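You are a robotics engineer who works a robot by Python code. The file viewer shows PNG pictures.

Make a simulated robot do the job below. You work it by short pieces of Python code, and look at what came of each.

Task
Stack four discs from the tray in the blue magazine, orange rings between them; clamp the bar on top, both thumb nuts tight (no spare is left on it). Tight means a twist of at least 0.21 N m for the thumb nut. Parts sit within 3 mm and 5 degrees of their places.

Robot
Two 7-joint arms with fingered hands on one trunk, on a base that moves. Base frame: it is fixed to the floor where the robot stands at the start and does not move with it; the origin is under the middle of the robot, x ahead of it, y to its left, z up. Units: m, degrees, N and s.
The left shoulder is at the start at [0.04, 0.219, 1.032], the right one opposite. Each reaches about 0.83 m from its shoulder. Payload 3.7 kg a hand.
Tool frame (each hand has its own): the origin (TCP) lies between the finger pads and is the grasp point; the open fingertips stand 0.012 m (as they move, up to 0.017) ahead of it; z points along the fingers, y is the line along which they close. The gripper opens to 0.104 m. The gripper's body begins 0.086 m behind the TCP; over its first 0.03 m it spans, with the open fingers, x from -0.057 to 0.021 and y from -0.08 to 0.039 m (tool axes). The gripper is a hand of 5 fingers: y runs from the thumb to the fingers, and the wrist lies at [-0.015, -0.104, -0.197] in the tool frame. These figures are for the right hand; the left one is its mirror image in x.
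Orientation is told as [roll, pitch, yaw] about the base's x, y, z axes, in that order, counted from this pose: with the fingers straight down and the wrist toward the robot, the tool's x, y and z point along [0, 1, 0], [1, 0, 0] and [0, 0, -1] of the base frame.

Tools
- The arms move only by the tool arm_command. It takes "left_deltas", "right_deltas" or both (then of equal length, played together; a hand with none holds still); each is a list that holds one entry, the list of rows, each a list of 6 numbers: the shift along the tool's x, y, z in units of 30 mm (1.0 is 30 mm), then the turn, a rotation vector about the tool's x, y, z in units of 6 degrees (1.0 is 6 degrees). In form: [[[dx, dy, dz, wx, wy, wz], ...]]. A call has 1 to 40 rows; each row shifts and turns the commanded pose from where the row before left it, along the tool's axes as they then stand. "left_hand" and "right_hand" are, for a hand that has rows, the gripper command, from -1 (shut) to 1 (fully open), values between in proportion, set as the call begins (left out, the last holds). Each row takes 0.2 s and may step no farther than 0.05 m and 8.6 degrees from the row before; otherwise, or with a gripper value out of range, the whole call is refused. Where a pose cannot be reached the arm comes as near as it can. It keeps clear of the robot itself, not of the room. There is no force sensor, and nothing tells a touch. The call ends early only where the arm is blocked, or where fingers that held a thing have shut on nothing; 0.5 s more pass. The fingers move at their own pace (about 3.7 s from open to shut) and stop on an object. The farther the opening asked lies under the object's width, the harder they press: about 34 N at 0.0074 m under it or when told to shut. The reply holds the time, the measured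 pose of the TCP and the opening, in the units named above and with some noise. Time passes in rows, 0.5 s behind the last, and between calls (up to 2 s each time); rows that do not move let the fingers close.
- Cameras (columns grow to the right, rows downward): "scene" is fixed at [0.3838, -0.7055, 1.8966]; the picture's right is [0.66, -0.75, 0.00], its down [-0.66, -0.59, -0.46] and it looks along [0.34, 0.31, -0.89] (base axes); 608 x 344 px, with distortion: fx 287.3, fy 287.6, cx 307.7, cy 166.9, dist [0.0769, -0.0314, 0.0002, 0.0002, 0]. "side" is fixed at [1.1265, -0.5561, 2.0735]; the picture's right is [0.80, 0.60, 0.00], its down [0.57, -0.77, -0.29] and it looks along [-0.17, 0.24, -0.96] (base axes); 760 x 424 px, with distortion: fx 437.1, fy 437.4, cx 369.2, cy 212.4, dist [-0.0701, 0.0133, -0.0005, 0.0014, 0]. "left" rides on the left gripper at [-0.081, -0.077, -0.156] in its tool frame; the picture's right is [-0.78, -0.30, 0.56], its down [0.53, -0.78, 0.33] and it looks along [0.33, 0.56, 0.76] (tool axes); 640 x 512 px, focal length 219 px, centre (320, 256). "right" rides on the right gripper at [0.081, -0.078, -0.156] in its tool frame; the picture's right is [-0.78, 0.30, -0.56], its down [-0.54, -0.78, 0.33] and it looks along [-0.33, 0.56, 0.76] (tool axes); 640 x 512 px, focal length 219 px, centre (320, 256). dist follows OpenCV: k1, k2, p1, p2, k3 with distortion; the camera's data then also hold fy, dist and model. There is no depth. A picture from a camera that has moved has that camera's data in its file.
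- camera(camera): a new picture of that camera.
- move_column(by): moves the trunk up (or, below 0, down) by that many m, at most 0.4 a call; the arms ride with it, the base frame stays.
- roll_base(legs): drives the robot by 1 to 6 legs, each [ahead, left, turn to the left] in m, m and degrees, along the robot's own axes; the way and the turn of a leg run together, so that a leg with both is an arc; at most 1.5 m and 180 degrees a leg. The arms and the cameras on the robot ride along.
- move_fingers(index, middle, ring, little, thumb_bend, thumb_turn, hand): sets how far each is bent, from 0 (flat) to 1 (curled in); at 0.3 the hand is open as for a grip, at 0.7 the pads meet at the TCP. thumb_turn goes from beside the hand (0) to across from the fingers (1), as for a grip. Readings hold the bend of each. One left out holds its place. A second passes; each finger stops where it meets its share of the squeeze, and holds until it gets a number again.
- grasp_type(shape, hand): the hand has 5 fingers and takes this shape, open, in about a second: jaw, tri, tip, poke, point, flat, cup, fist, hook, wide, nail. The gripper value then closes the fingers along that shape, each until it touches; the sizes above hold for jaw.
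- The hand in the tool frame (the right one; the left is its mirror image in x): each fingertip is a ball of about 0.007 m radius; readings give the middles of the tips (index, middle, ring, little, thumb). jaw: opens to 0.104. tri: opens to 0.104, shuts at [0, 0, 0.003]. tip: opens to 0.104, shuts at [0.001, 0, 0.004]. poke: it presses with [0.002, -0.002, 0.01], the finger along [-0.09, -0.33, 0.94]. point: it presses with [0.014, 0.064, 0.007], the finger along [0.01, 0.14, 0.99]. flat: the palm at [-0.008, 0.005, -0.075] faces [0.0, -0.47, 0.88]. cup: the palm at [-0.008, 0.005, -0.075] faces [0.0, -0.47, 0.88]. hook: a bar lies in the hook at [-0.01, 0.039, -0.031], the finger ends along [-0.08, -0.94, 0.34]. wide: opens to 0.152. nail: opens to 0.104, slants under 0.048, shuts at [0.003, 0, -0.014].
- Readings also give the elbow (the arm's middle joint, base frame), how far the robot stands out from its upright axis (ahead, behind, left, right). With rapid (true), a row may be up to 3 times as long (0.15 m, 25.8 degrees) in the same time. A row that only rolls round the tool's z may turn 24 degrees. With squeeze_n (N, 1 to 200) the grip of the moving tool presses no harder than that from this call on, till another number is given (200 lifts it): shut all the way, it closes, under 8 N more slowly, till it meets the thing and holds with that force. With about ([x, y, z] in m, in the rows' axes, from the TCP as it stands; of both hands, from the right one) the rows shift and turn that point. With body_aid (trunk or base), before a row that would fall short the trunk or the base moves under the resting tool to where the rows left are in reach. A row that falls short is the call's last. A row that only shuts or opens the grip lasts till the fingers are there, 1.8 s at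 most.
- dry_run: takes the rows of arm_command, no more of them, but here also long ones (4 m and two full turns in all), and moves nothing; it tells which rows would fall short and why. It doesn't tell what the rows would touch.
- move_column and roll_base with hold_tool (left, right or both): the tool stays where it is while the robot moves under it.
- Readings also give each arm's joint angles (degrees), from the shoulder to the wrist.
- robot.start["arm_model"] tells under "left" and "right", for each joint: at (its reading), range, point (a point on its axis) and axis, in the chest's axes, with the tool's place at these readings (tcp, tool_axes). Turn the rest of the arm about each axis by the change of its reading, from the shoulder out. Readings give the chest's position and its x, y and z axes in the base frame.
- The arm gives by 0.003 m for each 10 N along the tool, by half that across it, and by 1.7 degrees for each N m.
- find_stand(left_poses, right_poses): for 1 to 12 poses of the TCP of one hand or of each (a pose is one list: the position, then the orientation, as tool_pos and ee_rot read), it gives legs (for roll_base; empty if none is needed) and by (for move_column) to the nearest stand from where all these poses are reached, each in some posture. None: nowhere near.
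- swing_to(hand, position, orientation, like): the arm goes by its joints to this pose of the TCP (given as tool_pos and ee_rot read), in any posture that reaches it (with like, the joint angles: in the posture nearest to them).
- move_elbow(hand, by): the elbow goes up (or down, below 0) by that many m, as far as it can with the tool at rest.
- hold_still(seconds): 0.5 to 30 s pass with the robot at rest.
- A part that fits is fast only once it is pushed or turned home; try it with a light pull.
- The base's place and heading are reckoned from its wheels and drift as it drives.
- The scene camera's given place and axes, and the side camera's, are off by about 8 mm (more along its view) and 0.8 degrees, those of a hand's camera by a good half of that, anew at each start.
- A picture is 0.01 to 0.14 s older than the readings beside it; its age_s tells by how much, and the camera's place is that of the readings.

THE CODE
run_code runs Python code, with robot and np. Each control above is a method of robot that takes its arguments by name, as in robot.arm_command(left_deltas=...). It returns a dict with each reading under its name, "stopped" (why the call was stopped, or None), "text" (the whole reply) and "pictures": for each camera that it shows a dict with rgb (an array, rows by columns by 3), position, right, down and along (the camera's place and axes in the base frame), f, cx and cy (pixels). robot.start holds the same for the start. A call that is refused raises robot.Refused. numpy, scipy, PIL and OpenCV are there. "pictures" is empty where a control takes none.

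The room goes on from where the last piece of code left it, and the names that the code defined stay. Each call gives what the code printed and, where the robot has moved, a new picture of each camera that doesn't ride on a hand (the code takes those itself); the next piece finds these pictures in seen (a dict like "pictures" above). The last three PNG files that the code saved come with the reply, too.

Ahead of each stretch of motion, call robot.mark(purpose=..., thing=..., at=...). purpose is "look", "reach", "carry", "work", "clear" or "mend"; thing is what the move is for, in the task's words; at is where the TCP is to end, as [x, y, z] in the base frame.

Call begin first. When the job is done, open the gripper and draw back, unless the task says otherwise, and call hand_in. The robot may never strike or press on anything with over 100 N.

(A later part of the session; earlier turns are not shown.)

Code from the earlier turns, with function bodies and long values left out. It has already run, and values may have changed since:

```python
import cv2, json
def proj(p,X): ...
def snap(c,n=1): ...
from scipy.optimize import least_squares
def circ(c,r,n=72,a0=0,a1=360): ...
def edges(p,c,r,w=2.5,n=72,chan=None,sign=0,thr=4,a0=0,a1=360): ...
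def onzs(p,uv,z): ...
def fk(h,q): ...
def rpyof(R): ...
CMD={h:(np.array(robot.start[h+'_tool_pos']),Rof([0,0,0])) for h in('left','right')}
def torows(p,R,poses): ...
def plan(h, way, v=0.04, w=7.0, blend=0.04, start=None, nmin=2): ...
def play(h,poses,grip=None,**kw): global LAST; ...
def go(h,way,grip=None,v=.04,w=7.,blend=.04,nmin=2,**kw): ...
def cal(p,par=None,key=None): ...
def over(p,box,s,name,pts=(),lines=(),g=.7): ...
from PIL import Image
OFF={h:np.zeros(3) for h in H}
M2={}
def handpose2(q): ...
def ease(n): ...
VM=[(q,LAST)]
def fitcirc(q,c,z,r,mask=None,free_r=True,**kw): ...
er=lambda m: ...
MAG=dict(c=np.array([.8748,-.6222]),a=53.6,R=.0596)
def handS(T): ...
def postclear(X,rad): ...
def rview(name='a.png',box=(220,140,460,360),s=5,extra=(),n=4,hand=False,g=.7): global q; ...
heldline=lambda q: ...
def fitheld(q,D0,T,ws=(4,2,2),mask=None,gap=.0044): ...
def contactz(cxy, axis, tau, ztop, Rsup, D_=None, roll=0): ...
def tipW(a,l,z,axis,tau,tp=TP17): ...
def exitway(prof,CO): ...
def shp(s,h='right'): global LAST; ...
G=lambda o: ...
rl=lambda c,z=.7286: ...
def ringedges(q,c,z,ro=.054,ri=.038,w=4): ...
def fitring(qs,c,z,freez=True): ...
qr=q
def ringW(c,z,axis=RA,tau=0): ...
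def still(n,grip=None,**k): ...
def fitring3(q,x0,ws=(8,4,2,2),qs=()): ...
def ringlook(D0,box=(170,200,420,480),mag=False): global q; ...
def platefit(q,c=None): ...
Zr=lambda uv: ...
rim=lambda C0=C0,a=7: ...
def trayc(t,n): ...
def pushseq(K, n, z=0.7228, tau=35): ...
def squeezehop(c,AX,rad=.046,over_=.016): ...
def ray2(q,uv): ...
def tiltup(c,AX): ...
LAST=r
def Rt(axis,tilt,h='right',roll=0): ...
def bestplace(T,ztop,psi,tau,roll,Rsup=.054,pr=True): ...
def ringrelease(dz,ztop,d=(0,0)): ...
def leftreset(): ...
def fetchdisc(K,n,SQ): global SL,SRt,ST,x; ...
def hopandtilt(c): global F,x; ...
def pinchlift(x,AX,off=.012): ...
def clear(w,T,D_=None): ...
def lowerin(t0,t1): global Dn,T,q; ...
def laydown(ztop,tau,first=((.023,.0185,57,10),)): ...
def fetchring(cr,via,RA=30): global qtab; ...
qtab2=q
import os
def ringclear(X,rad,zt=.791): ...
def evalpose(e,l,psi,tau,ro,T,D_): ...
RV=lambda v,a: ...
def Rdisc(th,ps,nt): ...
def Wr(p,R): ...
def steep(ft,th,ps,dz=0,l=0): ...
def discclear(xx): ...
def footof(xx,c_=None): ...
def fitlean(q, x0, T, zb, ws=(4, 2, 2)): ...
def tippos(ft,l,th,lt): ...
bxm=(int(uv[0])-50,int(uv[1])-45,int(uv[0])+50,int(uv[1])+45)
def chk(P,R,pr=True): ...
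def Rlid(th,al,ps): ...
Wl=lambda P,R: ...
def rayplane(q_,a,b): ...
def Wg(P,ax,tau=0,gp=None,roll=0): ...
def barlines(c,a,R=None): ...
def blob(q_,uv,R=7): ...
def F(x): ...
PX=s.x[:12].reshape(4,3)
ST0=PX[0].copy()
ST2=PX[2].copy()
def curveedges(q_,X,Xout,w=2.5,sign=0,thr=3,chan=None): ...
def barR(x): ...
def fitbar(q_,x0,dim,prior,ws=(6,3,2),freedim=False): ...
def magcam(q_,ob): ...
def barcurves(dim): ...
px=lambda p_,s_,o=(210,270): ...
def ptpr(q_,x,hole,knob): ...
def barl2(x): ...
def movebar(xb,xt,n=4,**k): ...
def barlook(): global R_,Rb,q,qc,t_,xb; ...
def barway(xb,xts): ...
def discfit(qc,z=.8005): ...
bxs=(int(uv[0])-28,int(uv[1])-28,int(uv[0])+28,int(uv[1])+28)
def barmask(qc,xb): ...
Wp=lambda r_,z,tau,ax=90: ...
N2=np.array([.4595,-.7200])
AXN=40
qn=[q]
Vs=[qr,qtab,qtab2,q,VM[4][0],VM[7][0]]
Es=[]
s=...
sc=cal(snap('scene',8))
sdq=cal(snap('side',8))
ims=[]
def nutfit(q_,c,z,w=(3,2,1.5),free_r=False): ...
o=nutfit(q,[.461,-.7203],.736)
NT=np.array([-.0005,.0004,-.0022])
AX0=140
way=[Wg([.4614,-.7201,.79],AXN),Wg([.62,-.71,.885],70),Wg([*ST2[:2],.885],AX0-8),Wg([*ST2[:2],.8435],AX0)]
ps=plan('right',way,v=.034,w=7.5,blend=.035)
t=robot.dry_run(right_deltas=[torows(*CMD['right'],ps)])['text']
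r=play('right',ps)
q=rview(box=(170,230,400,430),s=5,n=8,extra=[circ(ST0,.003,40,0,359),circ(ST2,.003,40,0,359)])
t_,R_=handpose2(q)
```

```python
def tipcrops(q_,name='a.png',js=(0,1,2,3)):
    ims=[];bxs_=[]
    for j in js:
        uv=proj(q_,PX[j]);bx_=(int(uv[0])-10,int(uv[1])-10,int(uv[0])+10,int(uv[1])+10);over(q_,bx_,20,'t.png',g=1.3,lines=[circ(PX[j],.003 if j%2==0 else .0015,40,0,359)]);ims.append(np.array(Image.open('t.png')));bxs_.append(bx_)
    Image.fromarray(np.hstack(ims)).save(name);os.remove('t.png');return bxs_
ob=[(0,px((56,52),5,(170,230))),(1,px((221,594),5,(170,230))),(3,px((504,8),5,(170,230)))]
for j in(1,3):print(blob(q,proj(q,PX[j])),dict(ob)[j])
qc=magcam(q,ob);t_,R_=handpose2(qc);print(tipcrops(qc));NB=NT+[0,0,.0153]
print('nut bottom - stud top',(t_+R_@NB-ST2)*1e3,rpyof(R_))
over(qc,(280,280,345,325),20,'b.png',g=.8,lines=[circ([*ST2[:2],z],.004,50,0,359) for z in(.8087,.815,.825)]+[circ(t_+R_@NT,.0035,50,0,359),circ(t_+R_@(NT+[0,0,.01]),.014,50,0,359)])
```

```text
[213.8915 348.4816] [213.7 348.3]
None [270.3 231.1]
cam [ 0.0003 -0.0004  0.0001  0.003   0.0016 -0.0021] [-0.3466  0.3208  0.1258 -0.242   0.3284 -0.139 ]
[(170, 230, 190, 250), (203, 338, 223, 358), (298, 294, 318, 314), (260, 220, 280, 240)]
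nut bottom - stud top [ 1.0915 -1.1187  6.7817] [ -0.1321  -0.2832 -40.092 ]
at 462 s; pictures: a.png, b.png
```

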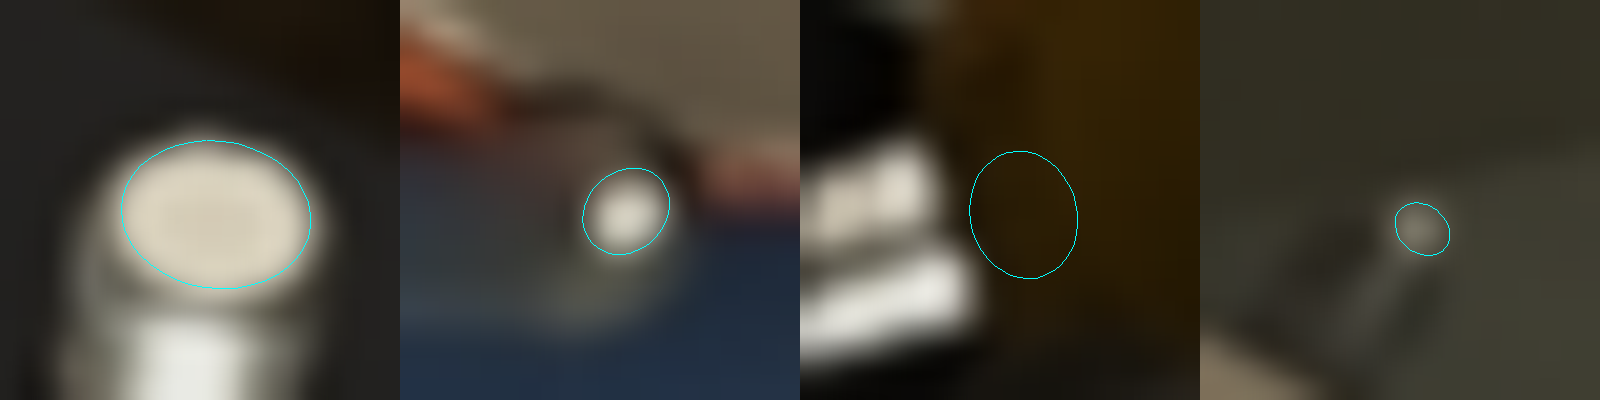

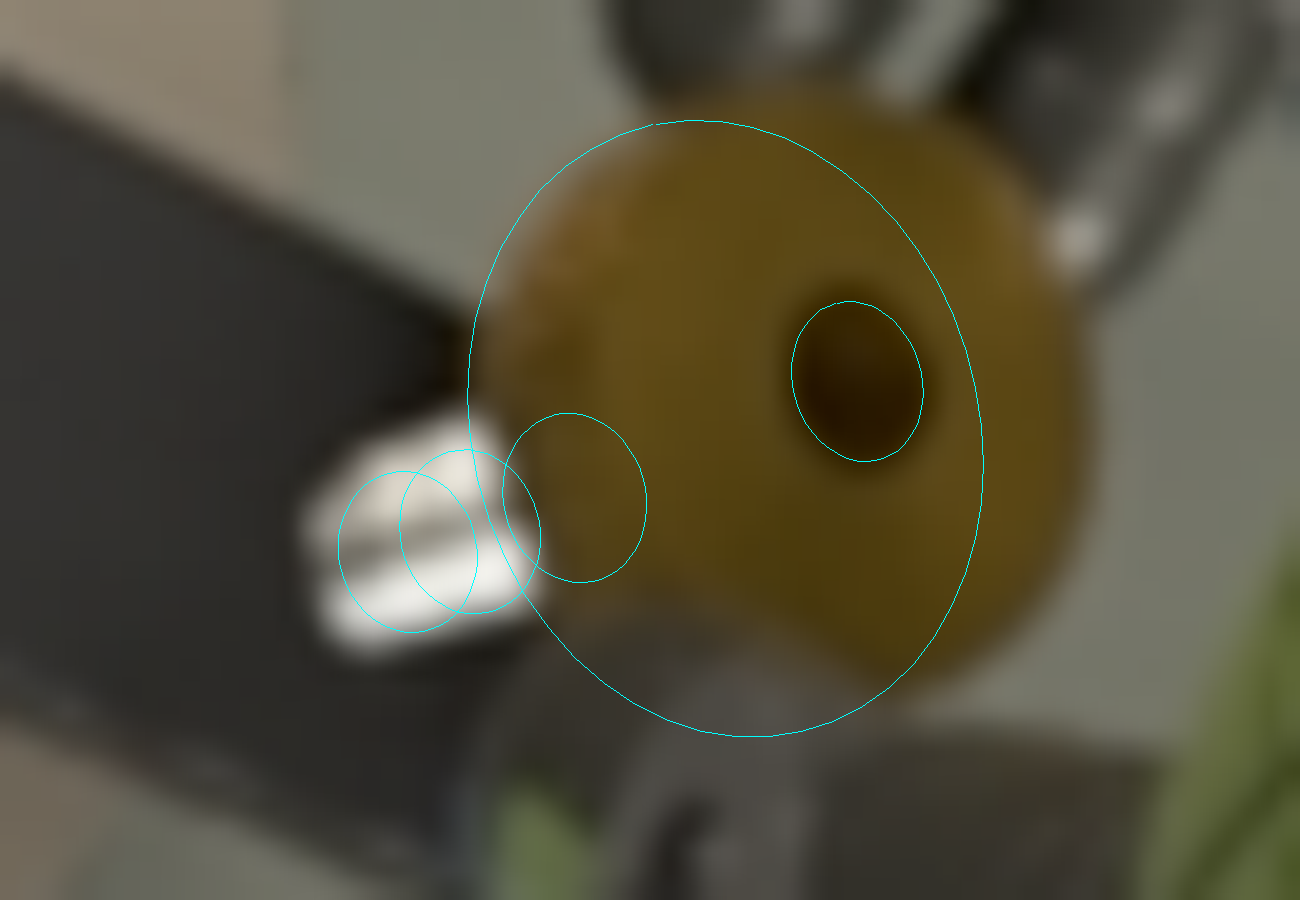

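```python
p0,R0=CMD['right']
r=play('right',[(p0+[-.0011*f,.0012*f,-z],R0) for f,z in[(.4,.001),(.9,.003),(1,.005),(1,.0068),(1,.008),(1,.0088)]]);print(r['right_fingertips'])
def tipobs(q_,js):
    ob=[]
    for j in js:
        uv=proj(q_,PX[j])
        if not(15<uv[0]<625 and 15<uv[1]<497) or M2['right'][int(uv[1]),int(uv[0])]:continue
        if j%2:
            u0,v0=np.round(uv).astype(int);im=q_['fl'].mean(2);dg=(cv2.GaussianBlur(im,(0,0),.8)-cv2.GaussianBlur(im,(0,0),2))[v0-4:v0+5,u0-4:u0+5]
            if dg.max()<7:continue
            w=np.clip(dg-.6*dg.max(),0,None);yy,xx_=np.mgrid[-4:5,-4:5];ob.append((j,np.array([u0+(w*xx_).sum()/w.sum(),v0+(w*yy).sum()/w.sum()])))
        else:
            try:
                o=fitcirc(q_,PX[j,:2],PX[j,2],.0031,sign=-1,thr=4)
                if abs(o[1]-.0032)<.0006:ob.append((j,proj(q_,np.r_[o[0],PX[j,2]])))
            except Exception:pass
    return ob
def holeuv(q_,uv,R=7):
    u0,v0=np.round(uv).astype(int)
    for _ in range(2):
        sub=q_['fl'][v0-R:v0+R+1,u0-R:u0+R+1,:2].mean(2);yy,xx_=np.mgrid[-R:R+1,-R:R+1];m=np.hypot(yy,xx_*1.15)<=R;bg=np.median(sub[m&(np.hypot(yy,xx_*1.15)>R-1.5)]);w=np.clip(np.abs(bg-sub)/max(np.abs(bg-sub[m]).max(),1)-.25,0,.3)*m
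        c_=np.array([u0+(w*xx_).sum()/w.sum(),v0+(w*yy).sum()/w.sum()]);u0,v0=np.round(c_).astype(int)
    return c_
NV=[]
def nutlook(S_,js=(0,1,3),name='a.png'):
    global q,qc,t_,R_
    snap('right',1);q=cal(snap('right',8));ob=tipobs(q,js);print([o[0] for o in ob],end=' ');qc=magcam(q,ob) if ob else q;t_,R_=handpose2(qc);NV.append((qc,LAST,CMD['right']))
    huv=holeuv(q,proj(qc,t_+R_@NT));print('hole px',huv,'nut bottom - stud top',(t_+R_@NB-S_)*1e3,'arm err',(t_-CMD['right'][0]+OFF['right'])*1e3)
    zs=np.arange(.815,.86,.0001);d=np.linalg.norm(proj(qc,np.c_[np.tile(S_[:2],(len(zs),1)),zs])-huv,axis=1);print('nut top if on axis %.4f miss px %.2f'%(zs[d.argmin()],d.min()))
    over(qc,(260,255,380,355),9,name,g=.7,lines=[np.array([np.r_[S_[:2],z] for z in(.8087,.826)]),circ(t_+R_@NT,.0138,50,0,359)])
print(holeuv(qn[1],[322,298]),holeuv(qn[2],[322,298]))
nutlook(ST2)
```

```text
t 463.3 stop None pos [0.8378, -0.6693, 0.8367] rot [-0.1, -0.1, -40.3] err mm [ 0.1 -0.3 -1.6] w 0.0194 q [47.0, 98.8, -75.4, 127.8, -144.8, 51.2, -98.1] chest z 1.1432
[[0.009, 0.0176, 0.0042], [-0.0093, 0.0171, 0.0045], [-0.0248, -0.0036, -0.0647], [-0.0368, -0.0064, -0.0694], [-0.0001, -0.0185, 0.0027]]
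[322.3967 298.9425] [322.281 298.771]
[0, 1, 3] cam [ 0.0003 -0.0013  0.0002  0.0026  0.0009 -0.0004] [-0.0945  0.1148  0.0373 -0.0921  0.1027 -0.1133]
hole px [322.3289 298.6485] nut bottom - stud top [-0.2073 -0.2934 -1.8189] arm err [ 1.275  -1.1214 -1.209 ]
nut top if on axis 0.8394 miss px 0.34
at 463 s; pictures: scene, side, a.png
```

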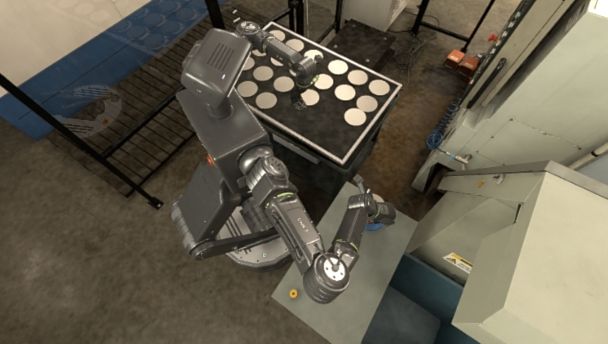

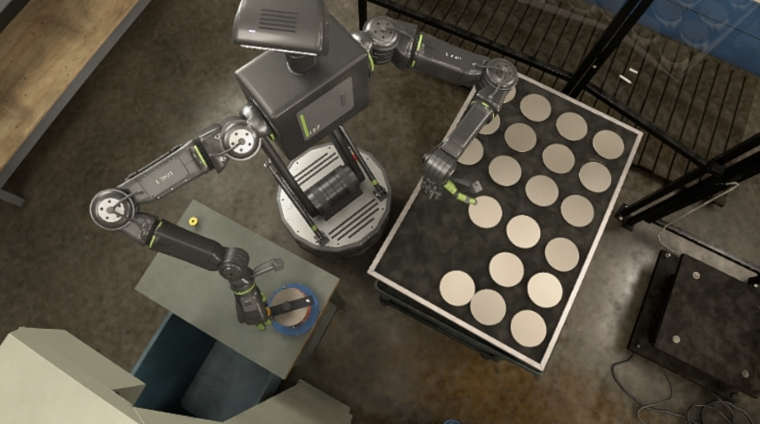

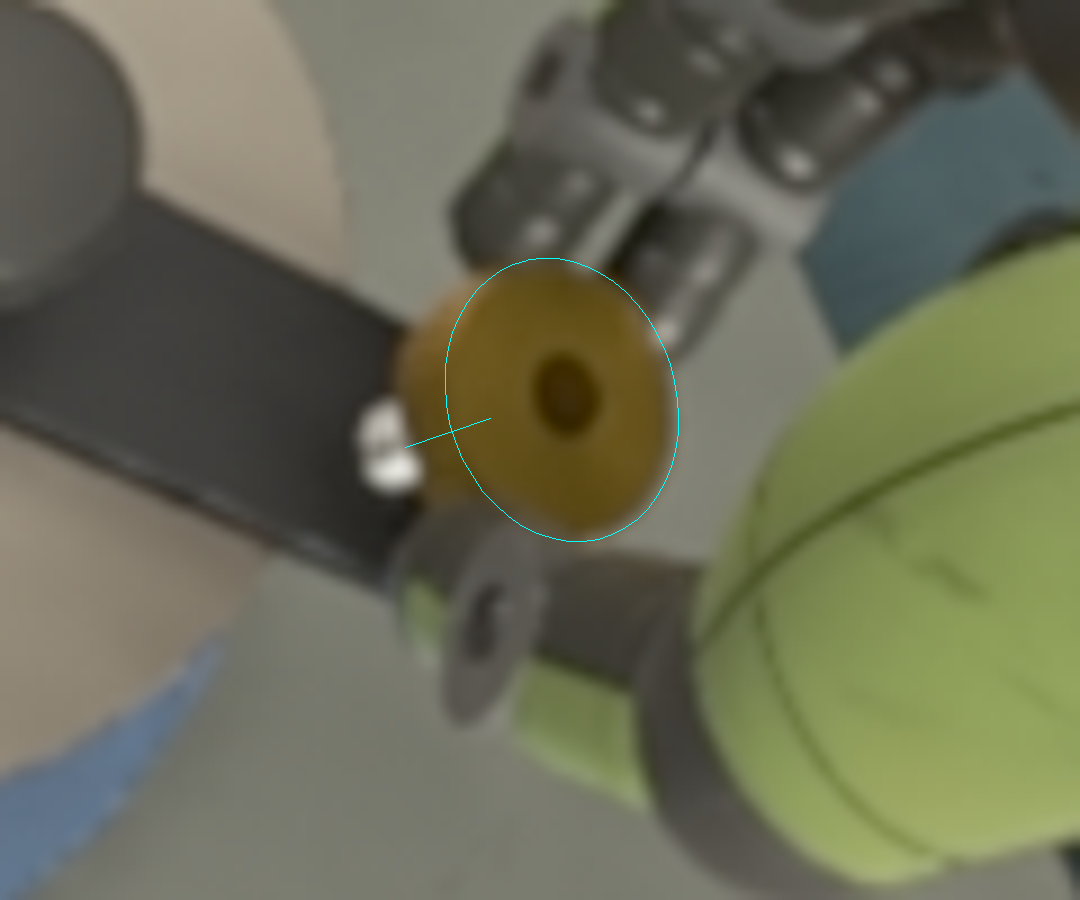

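```python
def turnposes(da,dz,n,dxy=(0,0),start=None,prof=None):
    p0,R0=start or CMD['right'];piv=p0+R0@np.r_[NT[:2],0];o=[]
    for f in (prof if prof is not None else ease(n)):
        R=RV([0,0,1],da*f)@R0;o.append((piv+np.r_[dxy,dz]*f-R@np.r_[NT[:2],0],R))
    return o
robot.mark(purpose='work',thing='thumb nut',at=list(CMD['right'][0]-[0,0,.003]))
r=play('right',turnposes(-20,-.003,6,(.0003,0)));print(r['right_fingertips'])
nutlook(ST2)
```

```text
t 464.8 stop None pos [0.8371, -0.6691, 0.8345] rot [0.3, 0.1, -59.9] err mm [-1.1 -0.  -0.8] w 0.0194 q [47.8, 92.5, -73.8, 128.8, -145.2, 70.2, -80.5] chest z 1.1425
[[0.0077, 0.0159, 0.0027], [-0.0093, 0.0171, 0.0045], [-0.0248, -0.0036, -0.0647], [-0.0368, -0.0064, -0.0694], [-0.0016, -0.0183, 0.0034]]
[0, 1, 3] cam [ 0.0003 -0.0003  0.0001  0.0016  0.0009 -0.0003] [-0.1554  0.1488  0.028  -0.1746  0.2105 -0.0129]
hole px [322.6519 299.5334] nut bottom - stud top [-0.0755 -0.2705 -4.5946] arm err [ 1.0857 -1.2012 -0.9792]
nut top if on axis 0.8369 miss px 1.02
at 465 s; pictures: scene, side, a.png
```

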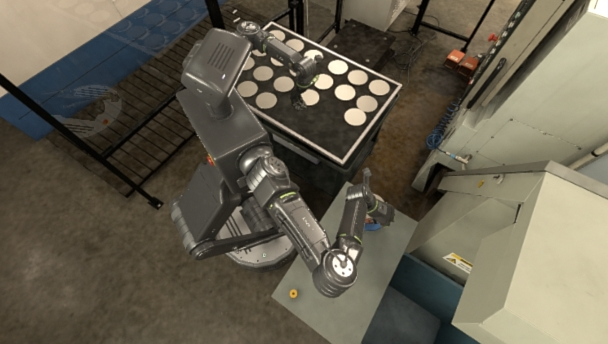

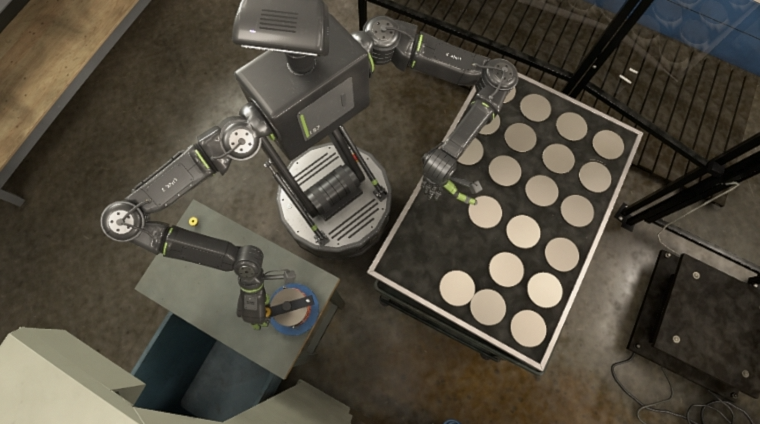

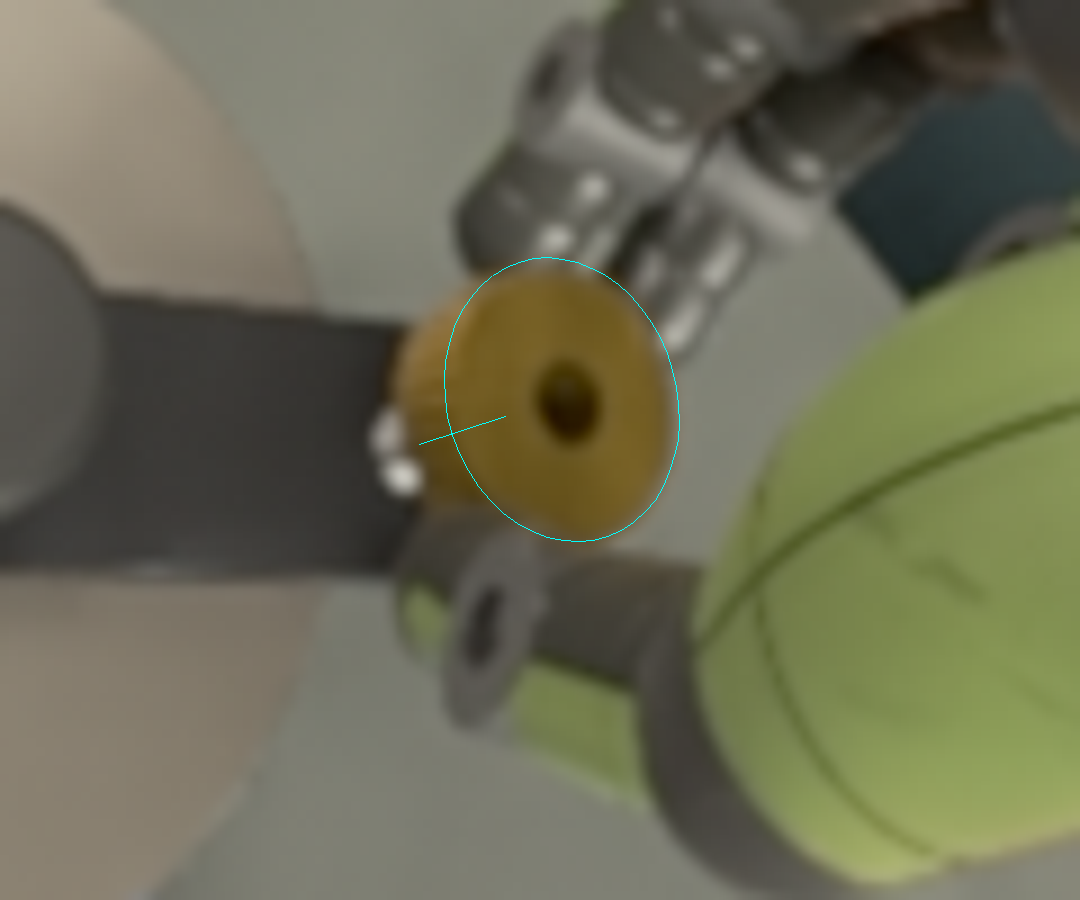

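```python
def trap(n,a=2):
    k=np.arange(n);pr=np.minimum(1,np.minimum((k+1)/(a+.5),(n-k)/(a+.5)));return np.cumsum(pr)/pr.sum()
r=play('right',turnposes(-90,-.002,13,(0,.0003),prof=trap(13)));print(r['right_fingertips'])
nutlook(ST2)
```

```text
t 467.8 stop None pos [0.8379, -0.6701, 0.8323] rot [0.2, -0.1, -150.1] err mm [-0.7 -0.5 -1. ] w 0.0194 q [66.7, 67.5, -81.3, 101.6, -108.2, 115.5, -10.6] chest z 1.1412
[[0.0077, 0.0159, 0.0027], [-0.0088, 0.016, 0.0039], [-0.0248, -0.0036, -0.0647], [-0.0368, -0.0064, -0.0694], [-0.0003, -0.0175, 0.0027]]
[0, 1, 3] cam [ 0.0002 -0.     -0.0004  0.      0.0003 -0.0011] [ 0.079  -0.1189  0.1029  0.096  -0.1468  0.0524]
hole px [322.2714 299.5833] nut bottom - stud top [-1.1689  0.9073 -7.6189] arm err [-0.0003 -0.2621 -2.0048]
nut top if on axis 0.8348 miss px 1.54
at 468 s; pictures: scene, side, a.png
```

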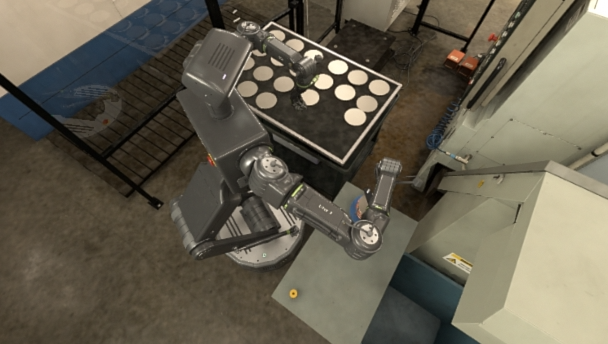

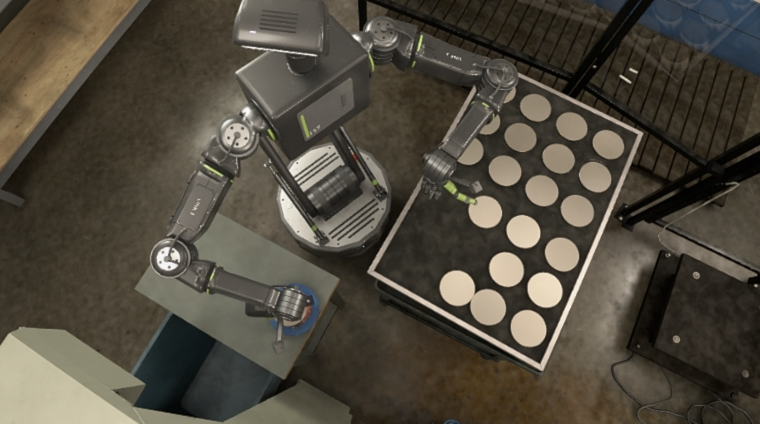

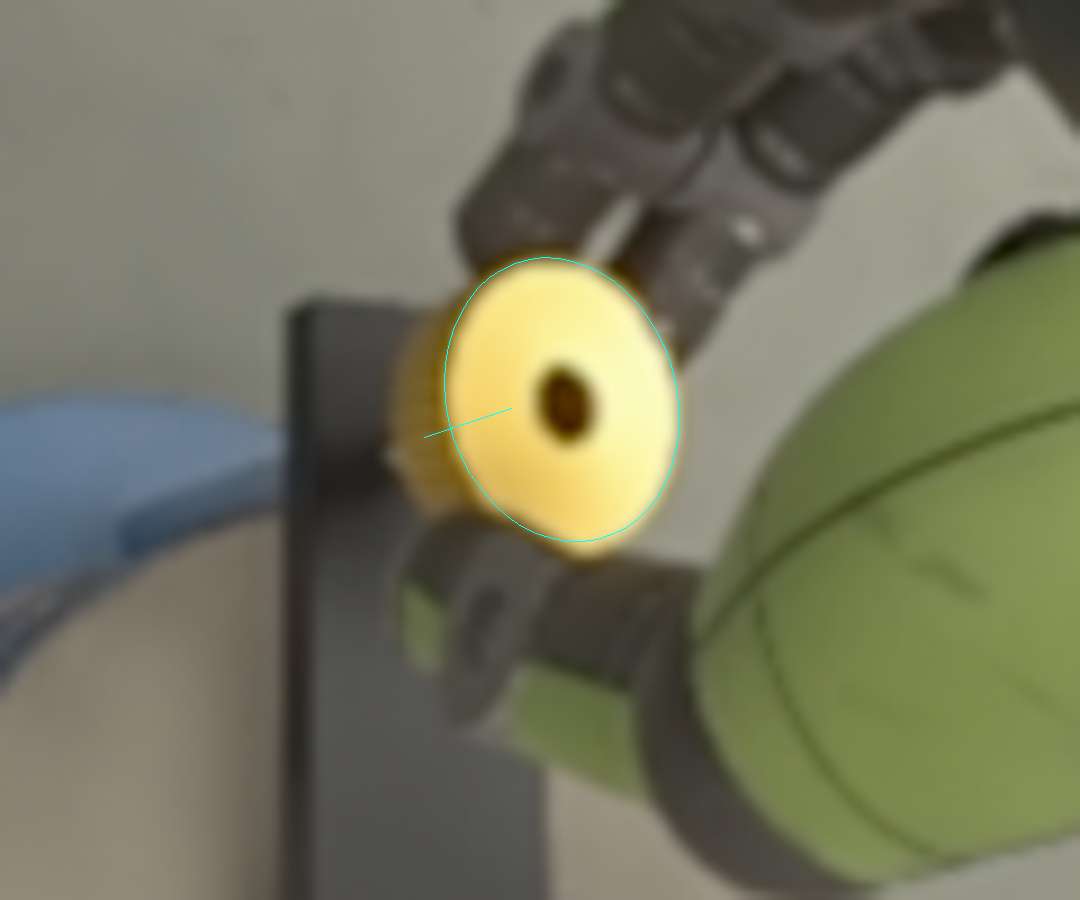

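```python
NT=np.array([-.0008,-.0002,-.0022]);NB=NT+[0,0,.0153]
ps=turnposes(-50,-.0035,8,(.0006,-.0008),prof=trap(8));print(robot.dry_run(right_deltas=[torows(*CMD['right'],ps)])['text'][:100])
r=play('right',ps);print(r['right_fingertips'])
nutlook(ST2)
```

```text
every row is in reach
right fingertips at the last pose, as now bent (base frame): [[0.82, -0.672, 0
t 470.0 stop None pos [0.8385, -0.6699, 0.8285] rot [-0.1, 0.0, 159.9] err mm [ 0.   0.4 -1.3] w 0.0182 q [71.5, 65.9, -85.4, 82.0, -81.7, 110.9, 23.2] chest z 1.1413
[[0.0092, 0.016, 0.0027], [-0.0091, 0.0161, 0.0031], [-0.0248, -0.0036, -0.0647], [-0.0368, -0.0064, -0.0694], [-0.0015, -0.0198, 0.0034]]
[0, 3] cam [ 0.0009  0.001   0.0002 -0.0006 -0.0004 -0.0012] [-0.1739 -0.0655  0.191   0.1048]
hole px [322.5852 299.7553] nut bottom - stud top [  0.2615   2.0243 -11.3089] arm err [ 0.4655  1.0472 -2.1991]
nut top if on axis 0.8321 miss px 1.57
at 470 s; pictures: scene, side, a.png
```

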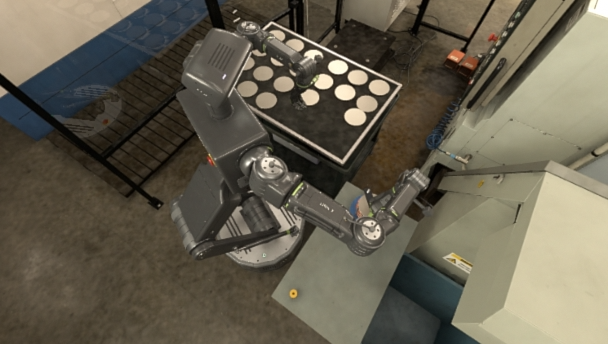

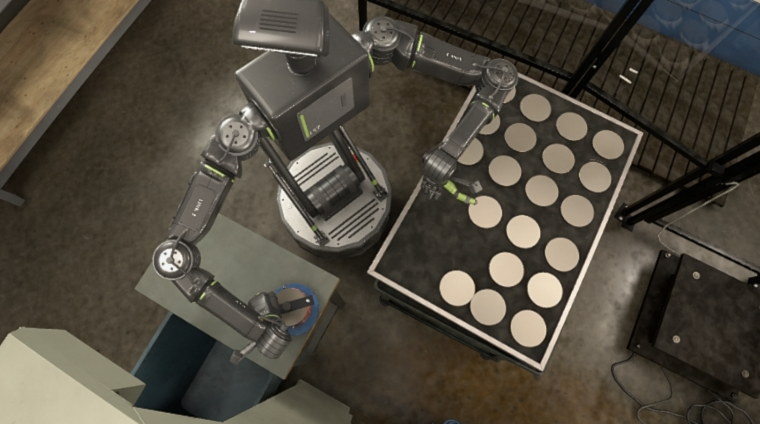

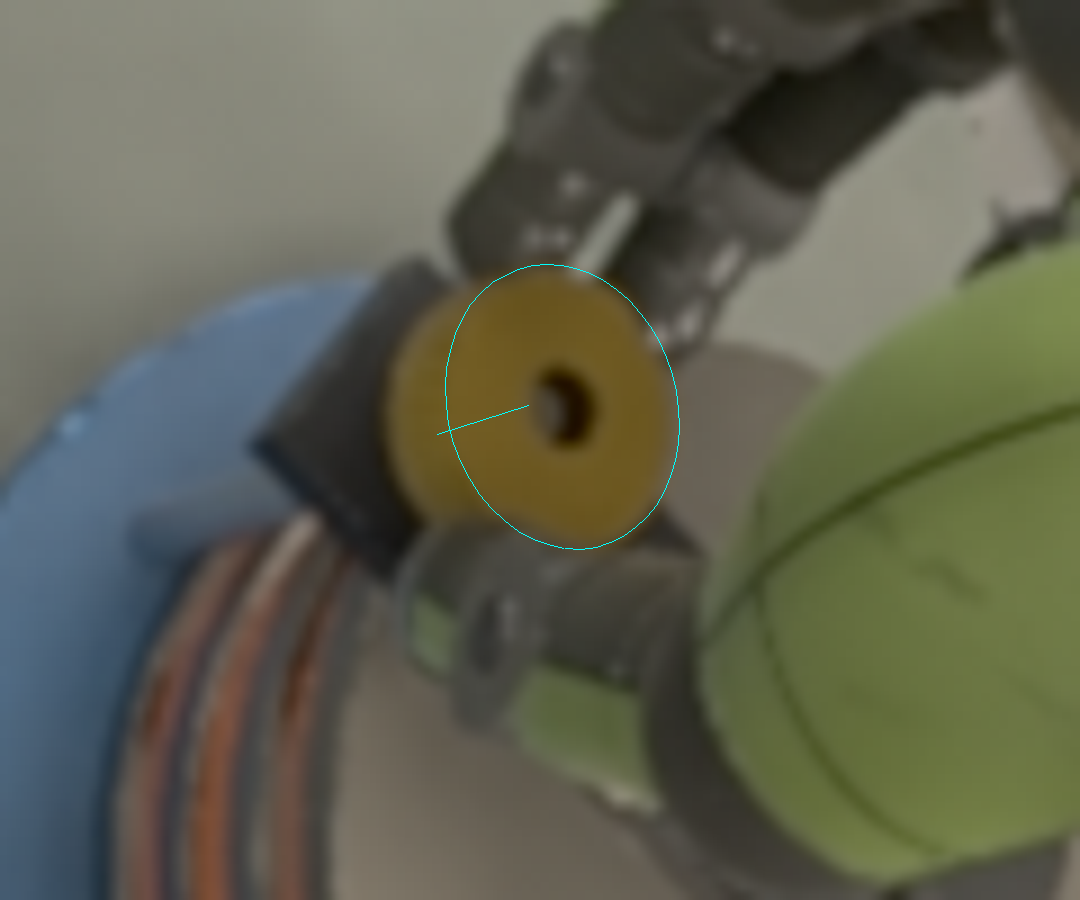

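```python
ps=turnposes(-50,-.003,8,(-.0002,-.001),prof=trap(8));print(robot.dry_run(right_deltas=[torows(*CMD['right'],ps)])['text'][:100])
r=play('right',ps);print(r['right_fingertips'])
nutlook(ST2)
```

```text
every row is in reach
right fingertips at the last pose, as now bent (base frame): [[0.823, -0.658, 
t 471.8 stop None pos [0.8367, -0.6699, 0.8264] rot [0.1, -0.1, 110.1] err mm [-1.2  0.8 -0.4] w 0.0181 q [68.5, 73.6, -83.6, 77.0, -61.5, 95.1, 56.2] chest z 1.1412
[[0.0082, 0.0168, 0.0032], [-0.0091, 0.0161, 0.0031], [-0.0248, -0.0036, -0.0647], [-0.0368, -0.0064, -0.0694], [-0.0015, -0.0198, 0.0034]]
[3] cam [ 0.0009  0.0005 -0.0004 -0.001   0.0014 -0.0004] [0.0585 0.0319]
hole px [323.5686 299.1541] nut bottom - stud top [ -0.2719   0.4824 -11.8536] arm err [0.1525 0.5188 0.2586]
nut top if on axis 0.8312 miss px 0.36
at 472 s; pictures: scene, side, a.png
```

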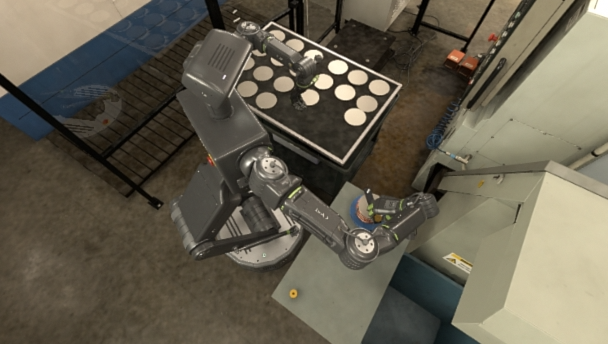

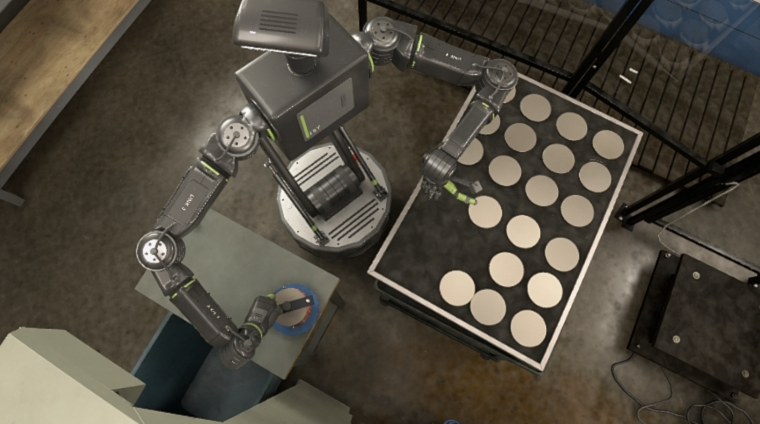

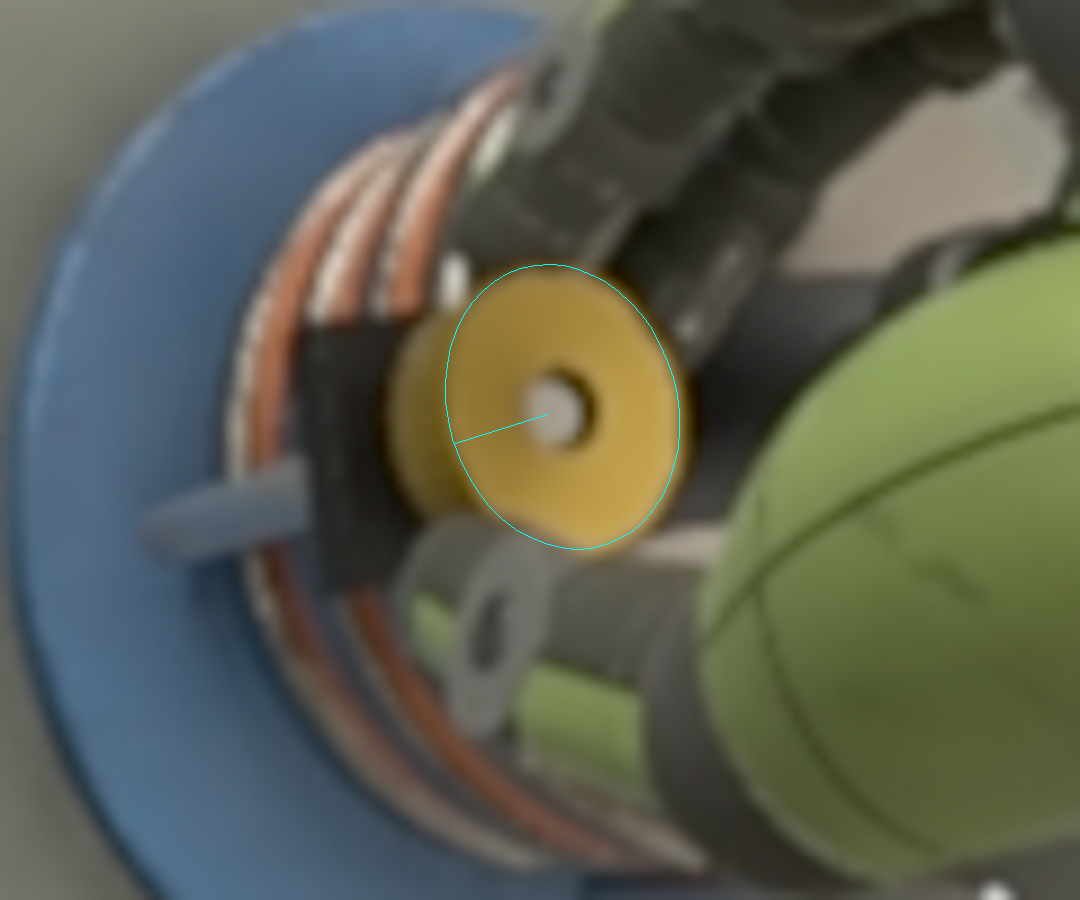

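```python
ps=turnposes(-55,-.0018,9,(0,-.0003),prof=trap(9));print(robot.dry_run(right_deltas=[torows(*CMD['right'],ps)])['text'][:100])
r=play('right',ps);print(r['right_fingertips'])
nutlook(ST2)
ims=[]
for q_,r_,c_ in NV[-3:]:
    over(q_,(298,278,342,322),12,'t.png',g=.8);ims.append(np.array(Image.open('t.png')))
    hd=r_['robot x, y, heading'];t,R,_,_=fk('right',r_['right_joint angles']);print((np.array(r_['chest position'])+t@np.array(r_['chest axes'])-c_[0])*1e3)
Image.fromarray(np.hstack(ims)).save('b.png');os.remove('t.png')
```

```text
every row is in reach
right fingertips at the last pose, as now bent (base frame): [[0.84, -0.652, 0
t 473.9 stop None pos [0.8385, -0.6684, 0.8253] rot [-0.2, 0.0, 55.2] err mm [0.3 1.9 0.3] w 0.0182 q [61.0, 90.0, -82.8, 92.0, -50.6, 59.0, 94.0] chest z 1.1396
[[0.0081, 0.0164, 0.0032], [-0.0091, 0.0161, 0.0031], [-0.0248, -0.0036, -0.0647], [-0.0368, -0.0064, -0.0694], [0.0003, -0.0184, 0.0036]]
[0, 1] cam [ 0.0011 -0.0004  0.0009 -0.0001  0.0009  0.0007] [-0.1759  0.1003  0.219  -0.1074]
hole px [325.8285 299.4324] nut bottom - stud top [  0.7673  -0.2582 -12.8192] arm err [1.1552 0.107  1.0913]
nut top if on axis 0.8338 miss px 1.53
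[-0.0819  2.0632  0.1345]
[-0.7633  1.6198  2.0575]
[0.4784 1.5801 1.707 ]
at 474 s; pictures: scene, side, a.png, b.png
```

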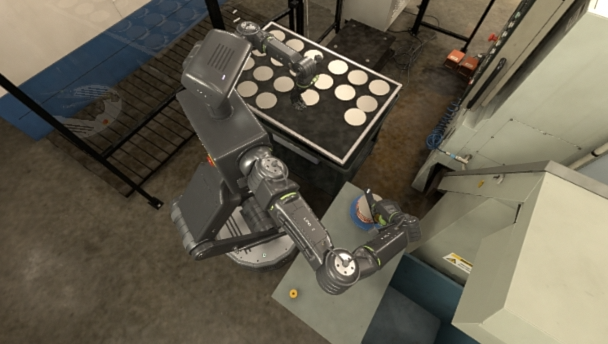

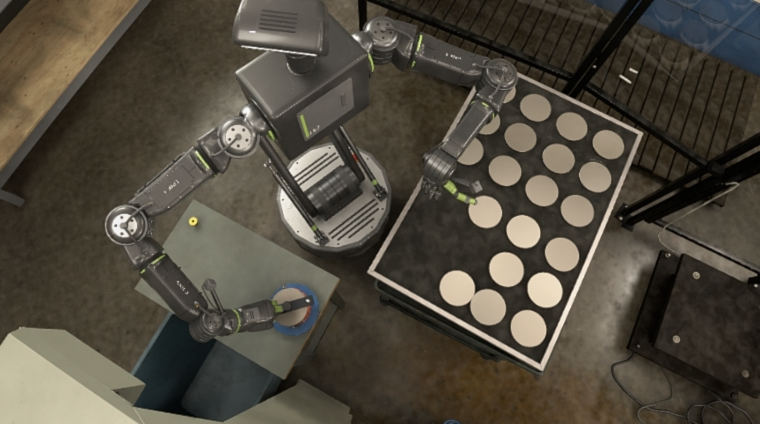

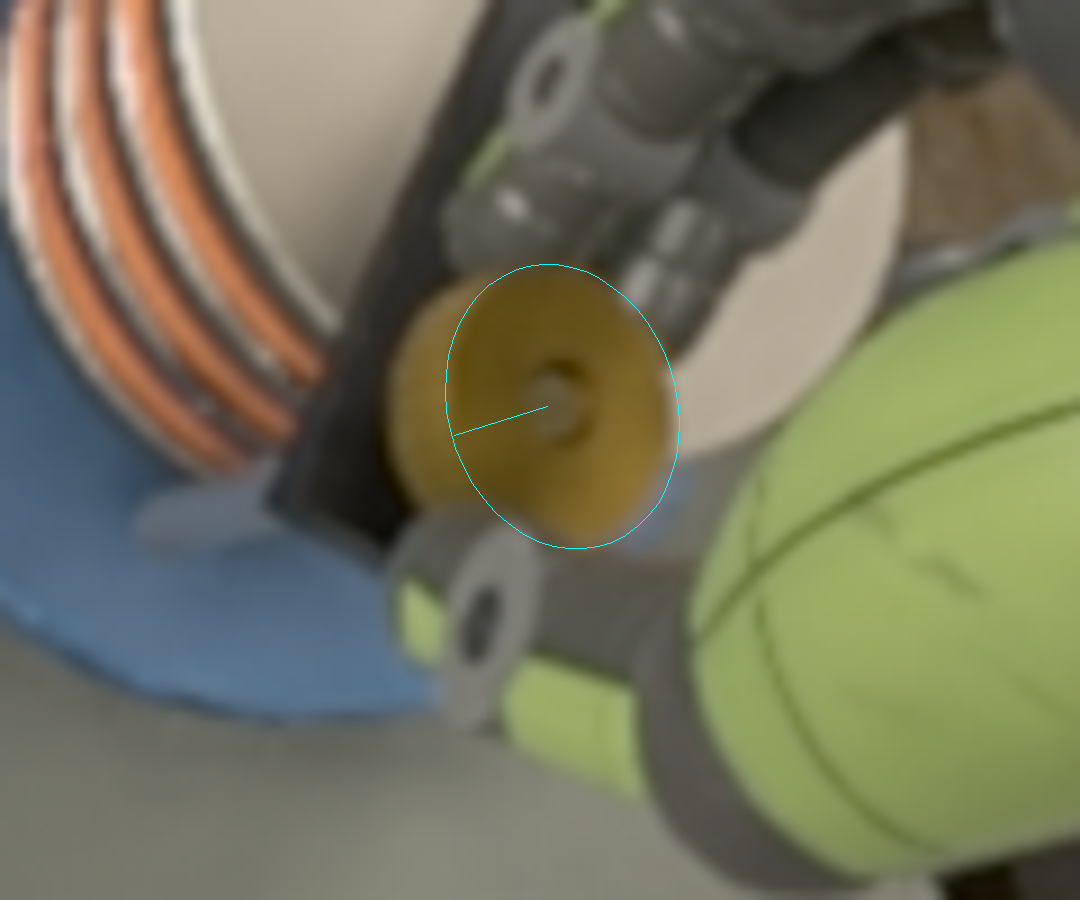

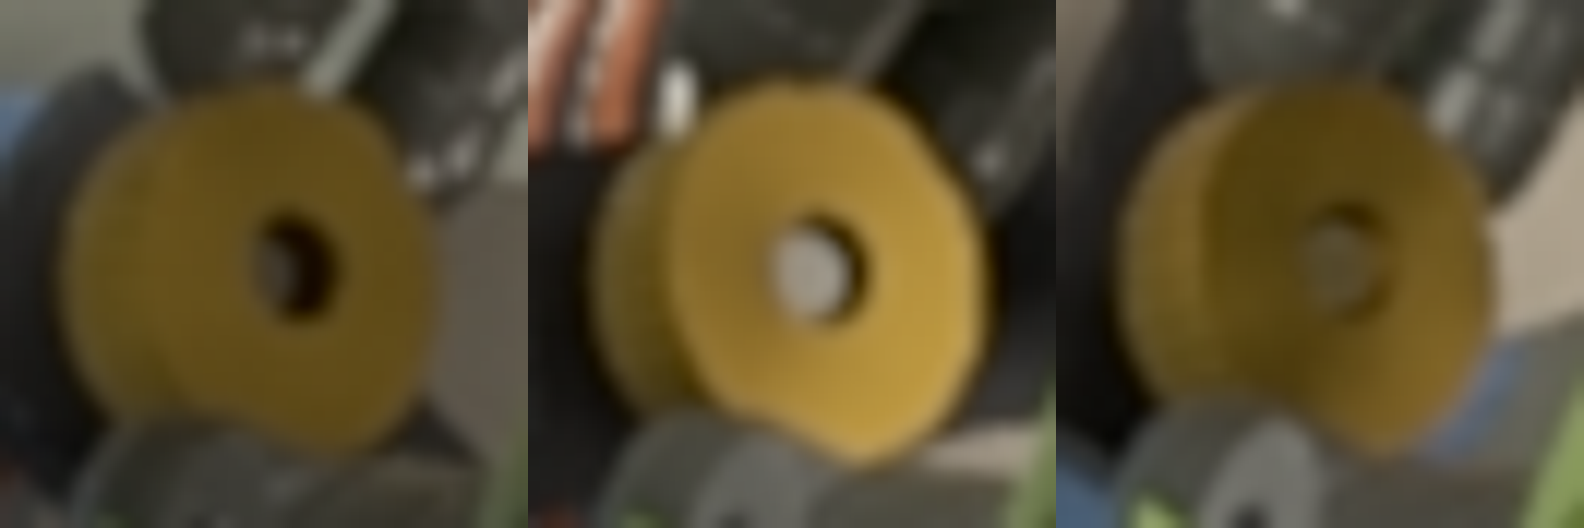

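```python
def rollposes(da,n,start=None):
    p0,R0=start or CMD['right'];return [(p0,R0@RV([0,0,1],-da*f)) for f in trap(n)]
def rewind(da,d=(0,0,0),op=.038):
    p0,R0=CMD['right'];ps=[(p0,R0),(p0+np.array(d),R0@RV([0,0,1],-5))];n=int(np.ceil((da-5)/19+2.4));ps+=rollposes(da-5,n,ps[-1])
    t=robot.dry_run(right_deltas=[torows(*CMD['right'],ps)])['text'];assert t.startswith('every'),t
    r=play('right',ps,grip=G(op));print(r['right_fingertips'])
robot.mark(purpose='work',thing='thumb nut',at=list(CMD['right'][0]))
rewind(195,(.0003,0,.0015))
nutlook(ST2)
```

```text
t 478.0 stop None pos [0.8373, -0.669, 0.8258] rot [0.3, -0.1, -109.5] err mm [-1.2  1.3 -0.7] w 0.04 q [74.7, 75.2, -96.6, 117.8, -127.3, 102.0, -38.7] chest z 1.1406
[[0.0079, 0.0261, 0.0041], [-0.0091, 0.0257, 0.0029], [-0.0249, -0.0069, -0.0551], [-0.036, -0.008, -0.0624], [-0.0002, -0.0261, 0.0027]]
[0, 1, 3] cam [ 0.0012 -0.0008  0.0004  0.0002  0.0027  0.    ] [-0.0975 -0.0757  0.1462  0.0409  0.053   0.0285]
hole px [322.5666 297.6725] nut bottom - stud top [ -1.2301   0.5666 -12.9662] arm err [ 0.0828 -0.1283 -0.5506]
nut top if on axis 0.8303 miss px 0.31
at 478 s; pictures: scene, side, a.png
```

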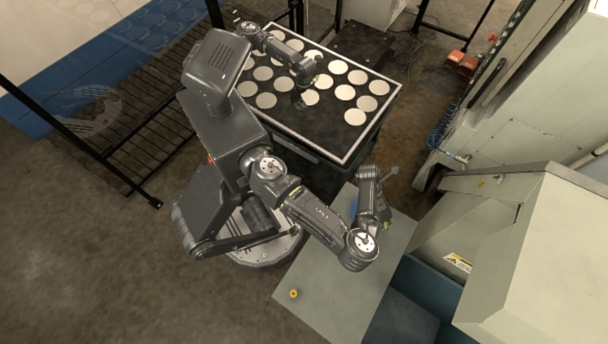

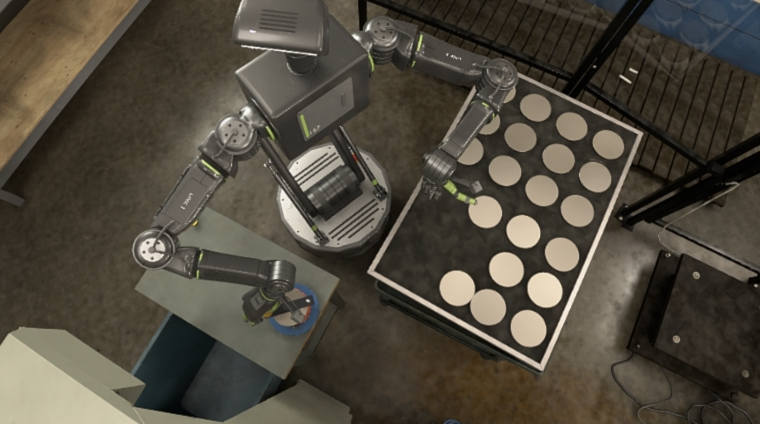

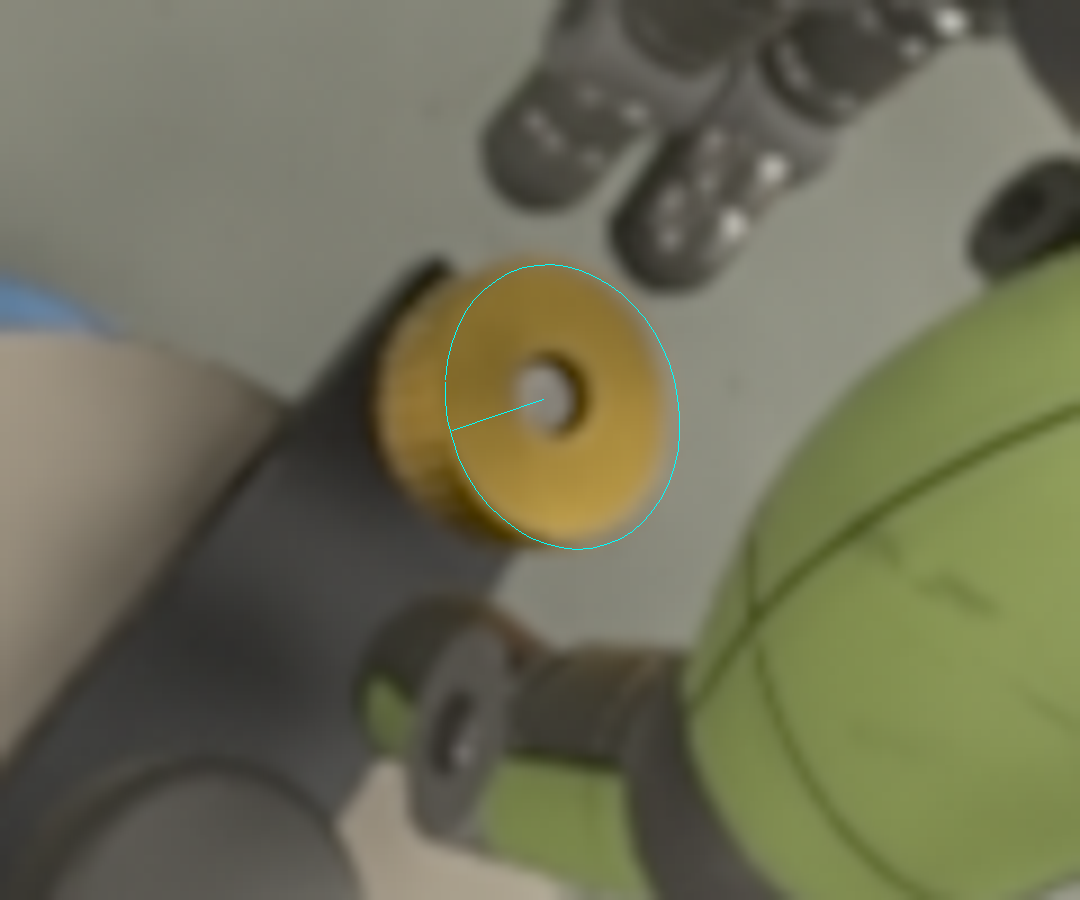

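```python
def stroke(da,dz=-.0007,sq=18,step=16,dxy=(0,0)):
    p0,R0=CMD['right'];ps=[(p0,R0),(p0+np.r_[dxy,dz],R0@RV([0,0,1],4))];n=int(np.ceil((da-4)/step+2.4));ps+=rollposes(-(da-4),n,ps[-1])
    t=robot.dry_run(right_deltas=[torows(*CMD['right'],ps)])['text'];assert t.startswith('every'),t
    r=play('right',ps,grip=-1,squeeze_n=sq);print(r['right_fingertips'],r['right_gripper_width'])
def strip(k=3,name='b.png'):
    ims=[]
    for q_,r_,c_ in NV[-k:]:
        over(q_,(298,278,342,322),12 if k<4 else 9,'t.png',g=.8);ims.append(np.array(Image.open('t.png')))
    Image.fromarray(np.hstack(ims)).save(name);os.remove('t.png')
stroke(195,dxy=(.0003,0))
nutlook(ST2);strip()
```

```text
t 482.9 stop None pos [0.8394, -0.671, 0.8235] rot [0.1, -0.2, 54.6] err mm [ 0.6 -0.7 -2.3] w 0.0209 q [57.1, 89.7, -79.3, 91.5, -50.3, 58.5, 94.0] chest z 1.1425
[[0.0081, 0.0174, 0.0035], [-0.0097, 0.015, 0.0033], [-0.0248, -0.005, -0.0664], [-0.0372, -0.0058, -0.0701], [-0.0006, -0.0184, 0.0022]] 0.0209
[0, 1] cam [ 0.0009  0.0001 -0.     -0.0004  0.0013  0.0007] [ 0.0481  0.0772  0.0132 -0.0611]
hole px [322.6079 296.6679] nut bottom - stud top [  2.5481  -1.0366 -15.0753] arm err [ 2.3634 -0.701  -1.9621]
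nut top if on axis 0.8306 miss px 0.86
at 483 s; pictures: scene, side, a.png, b.png
```

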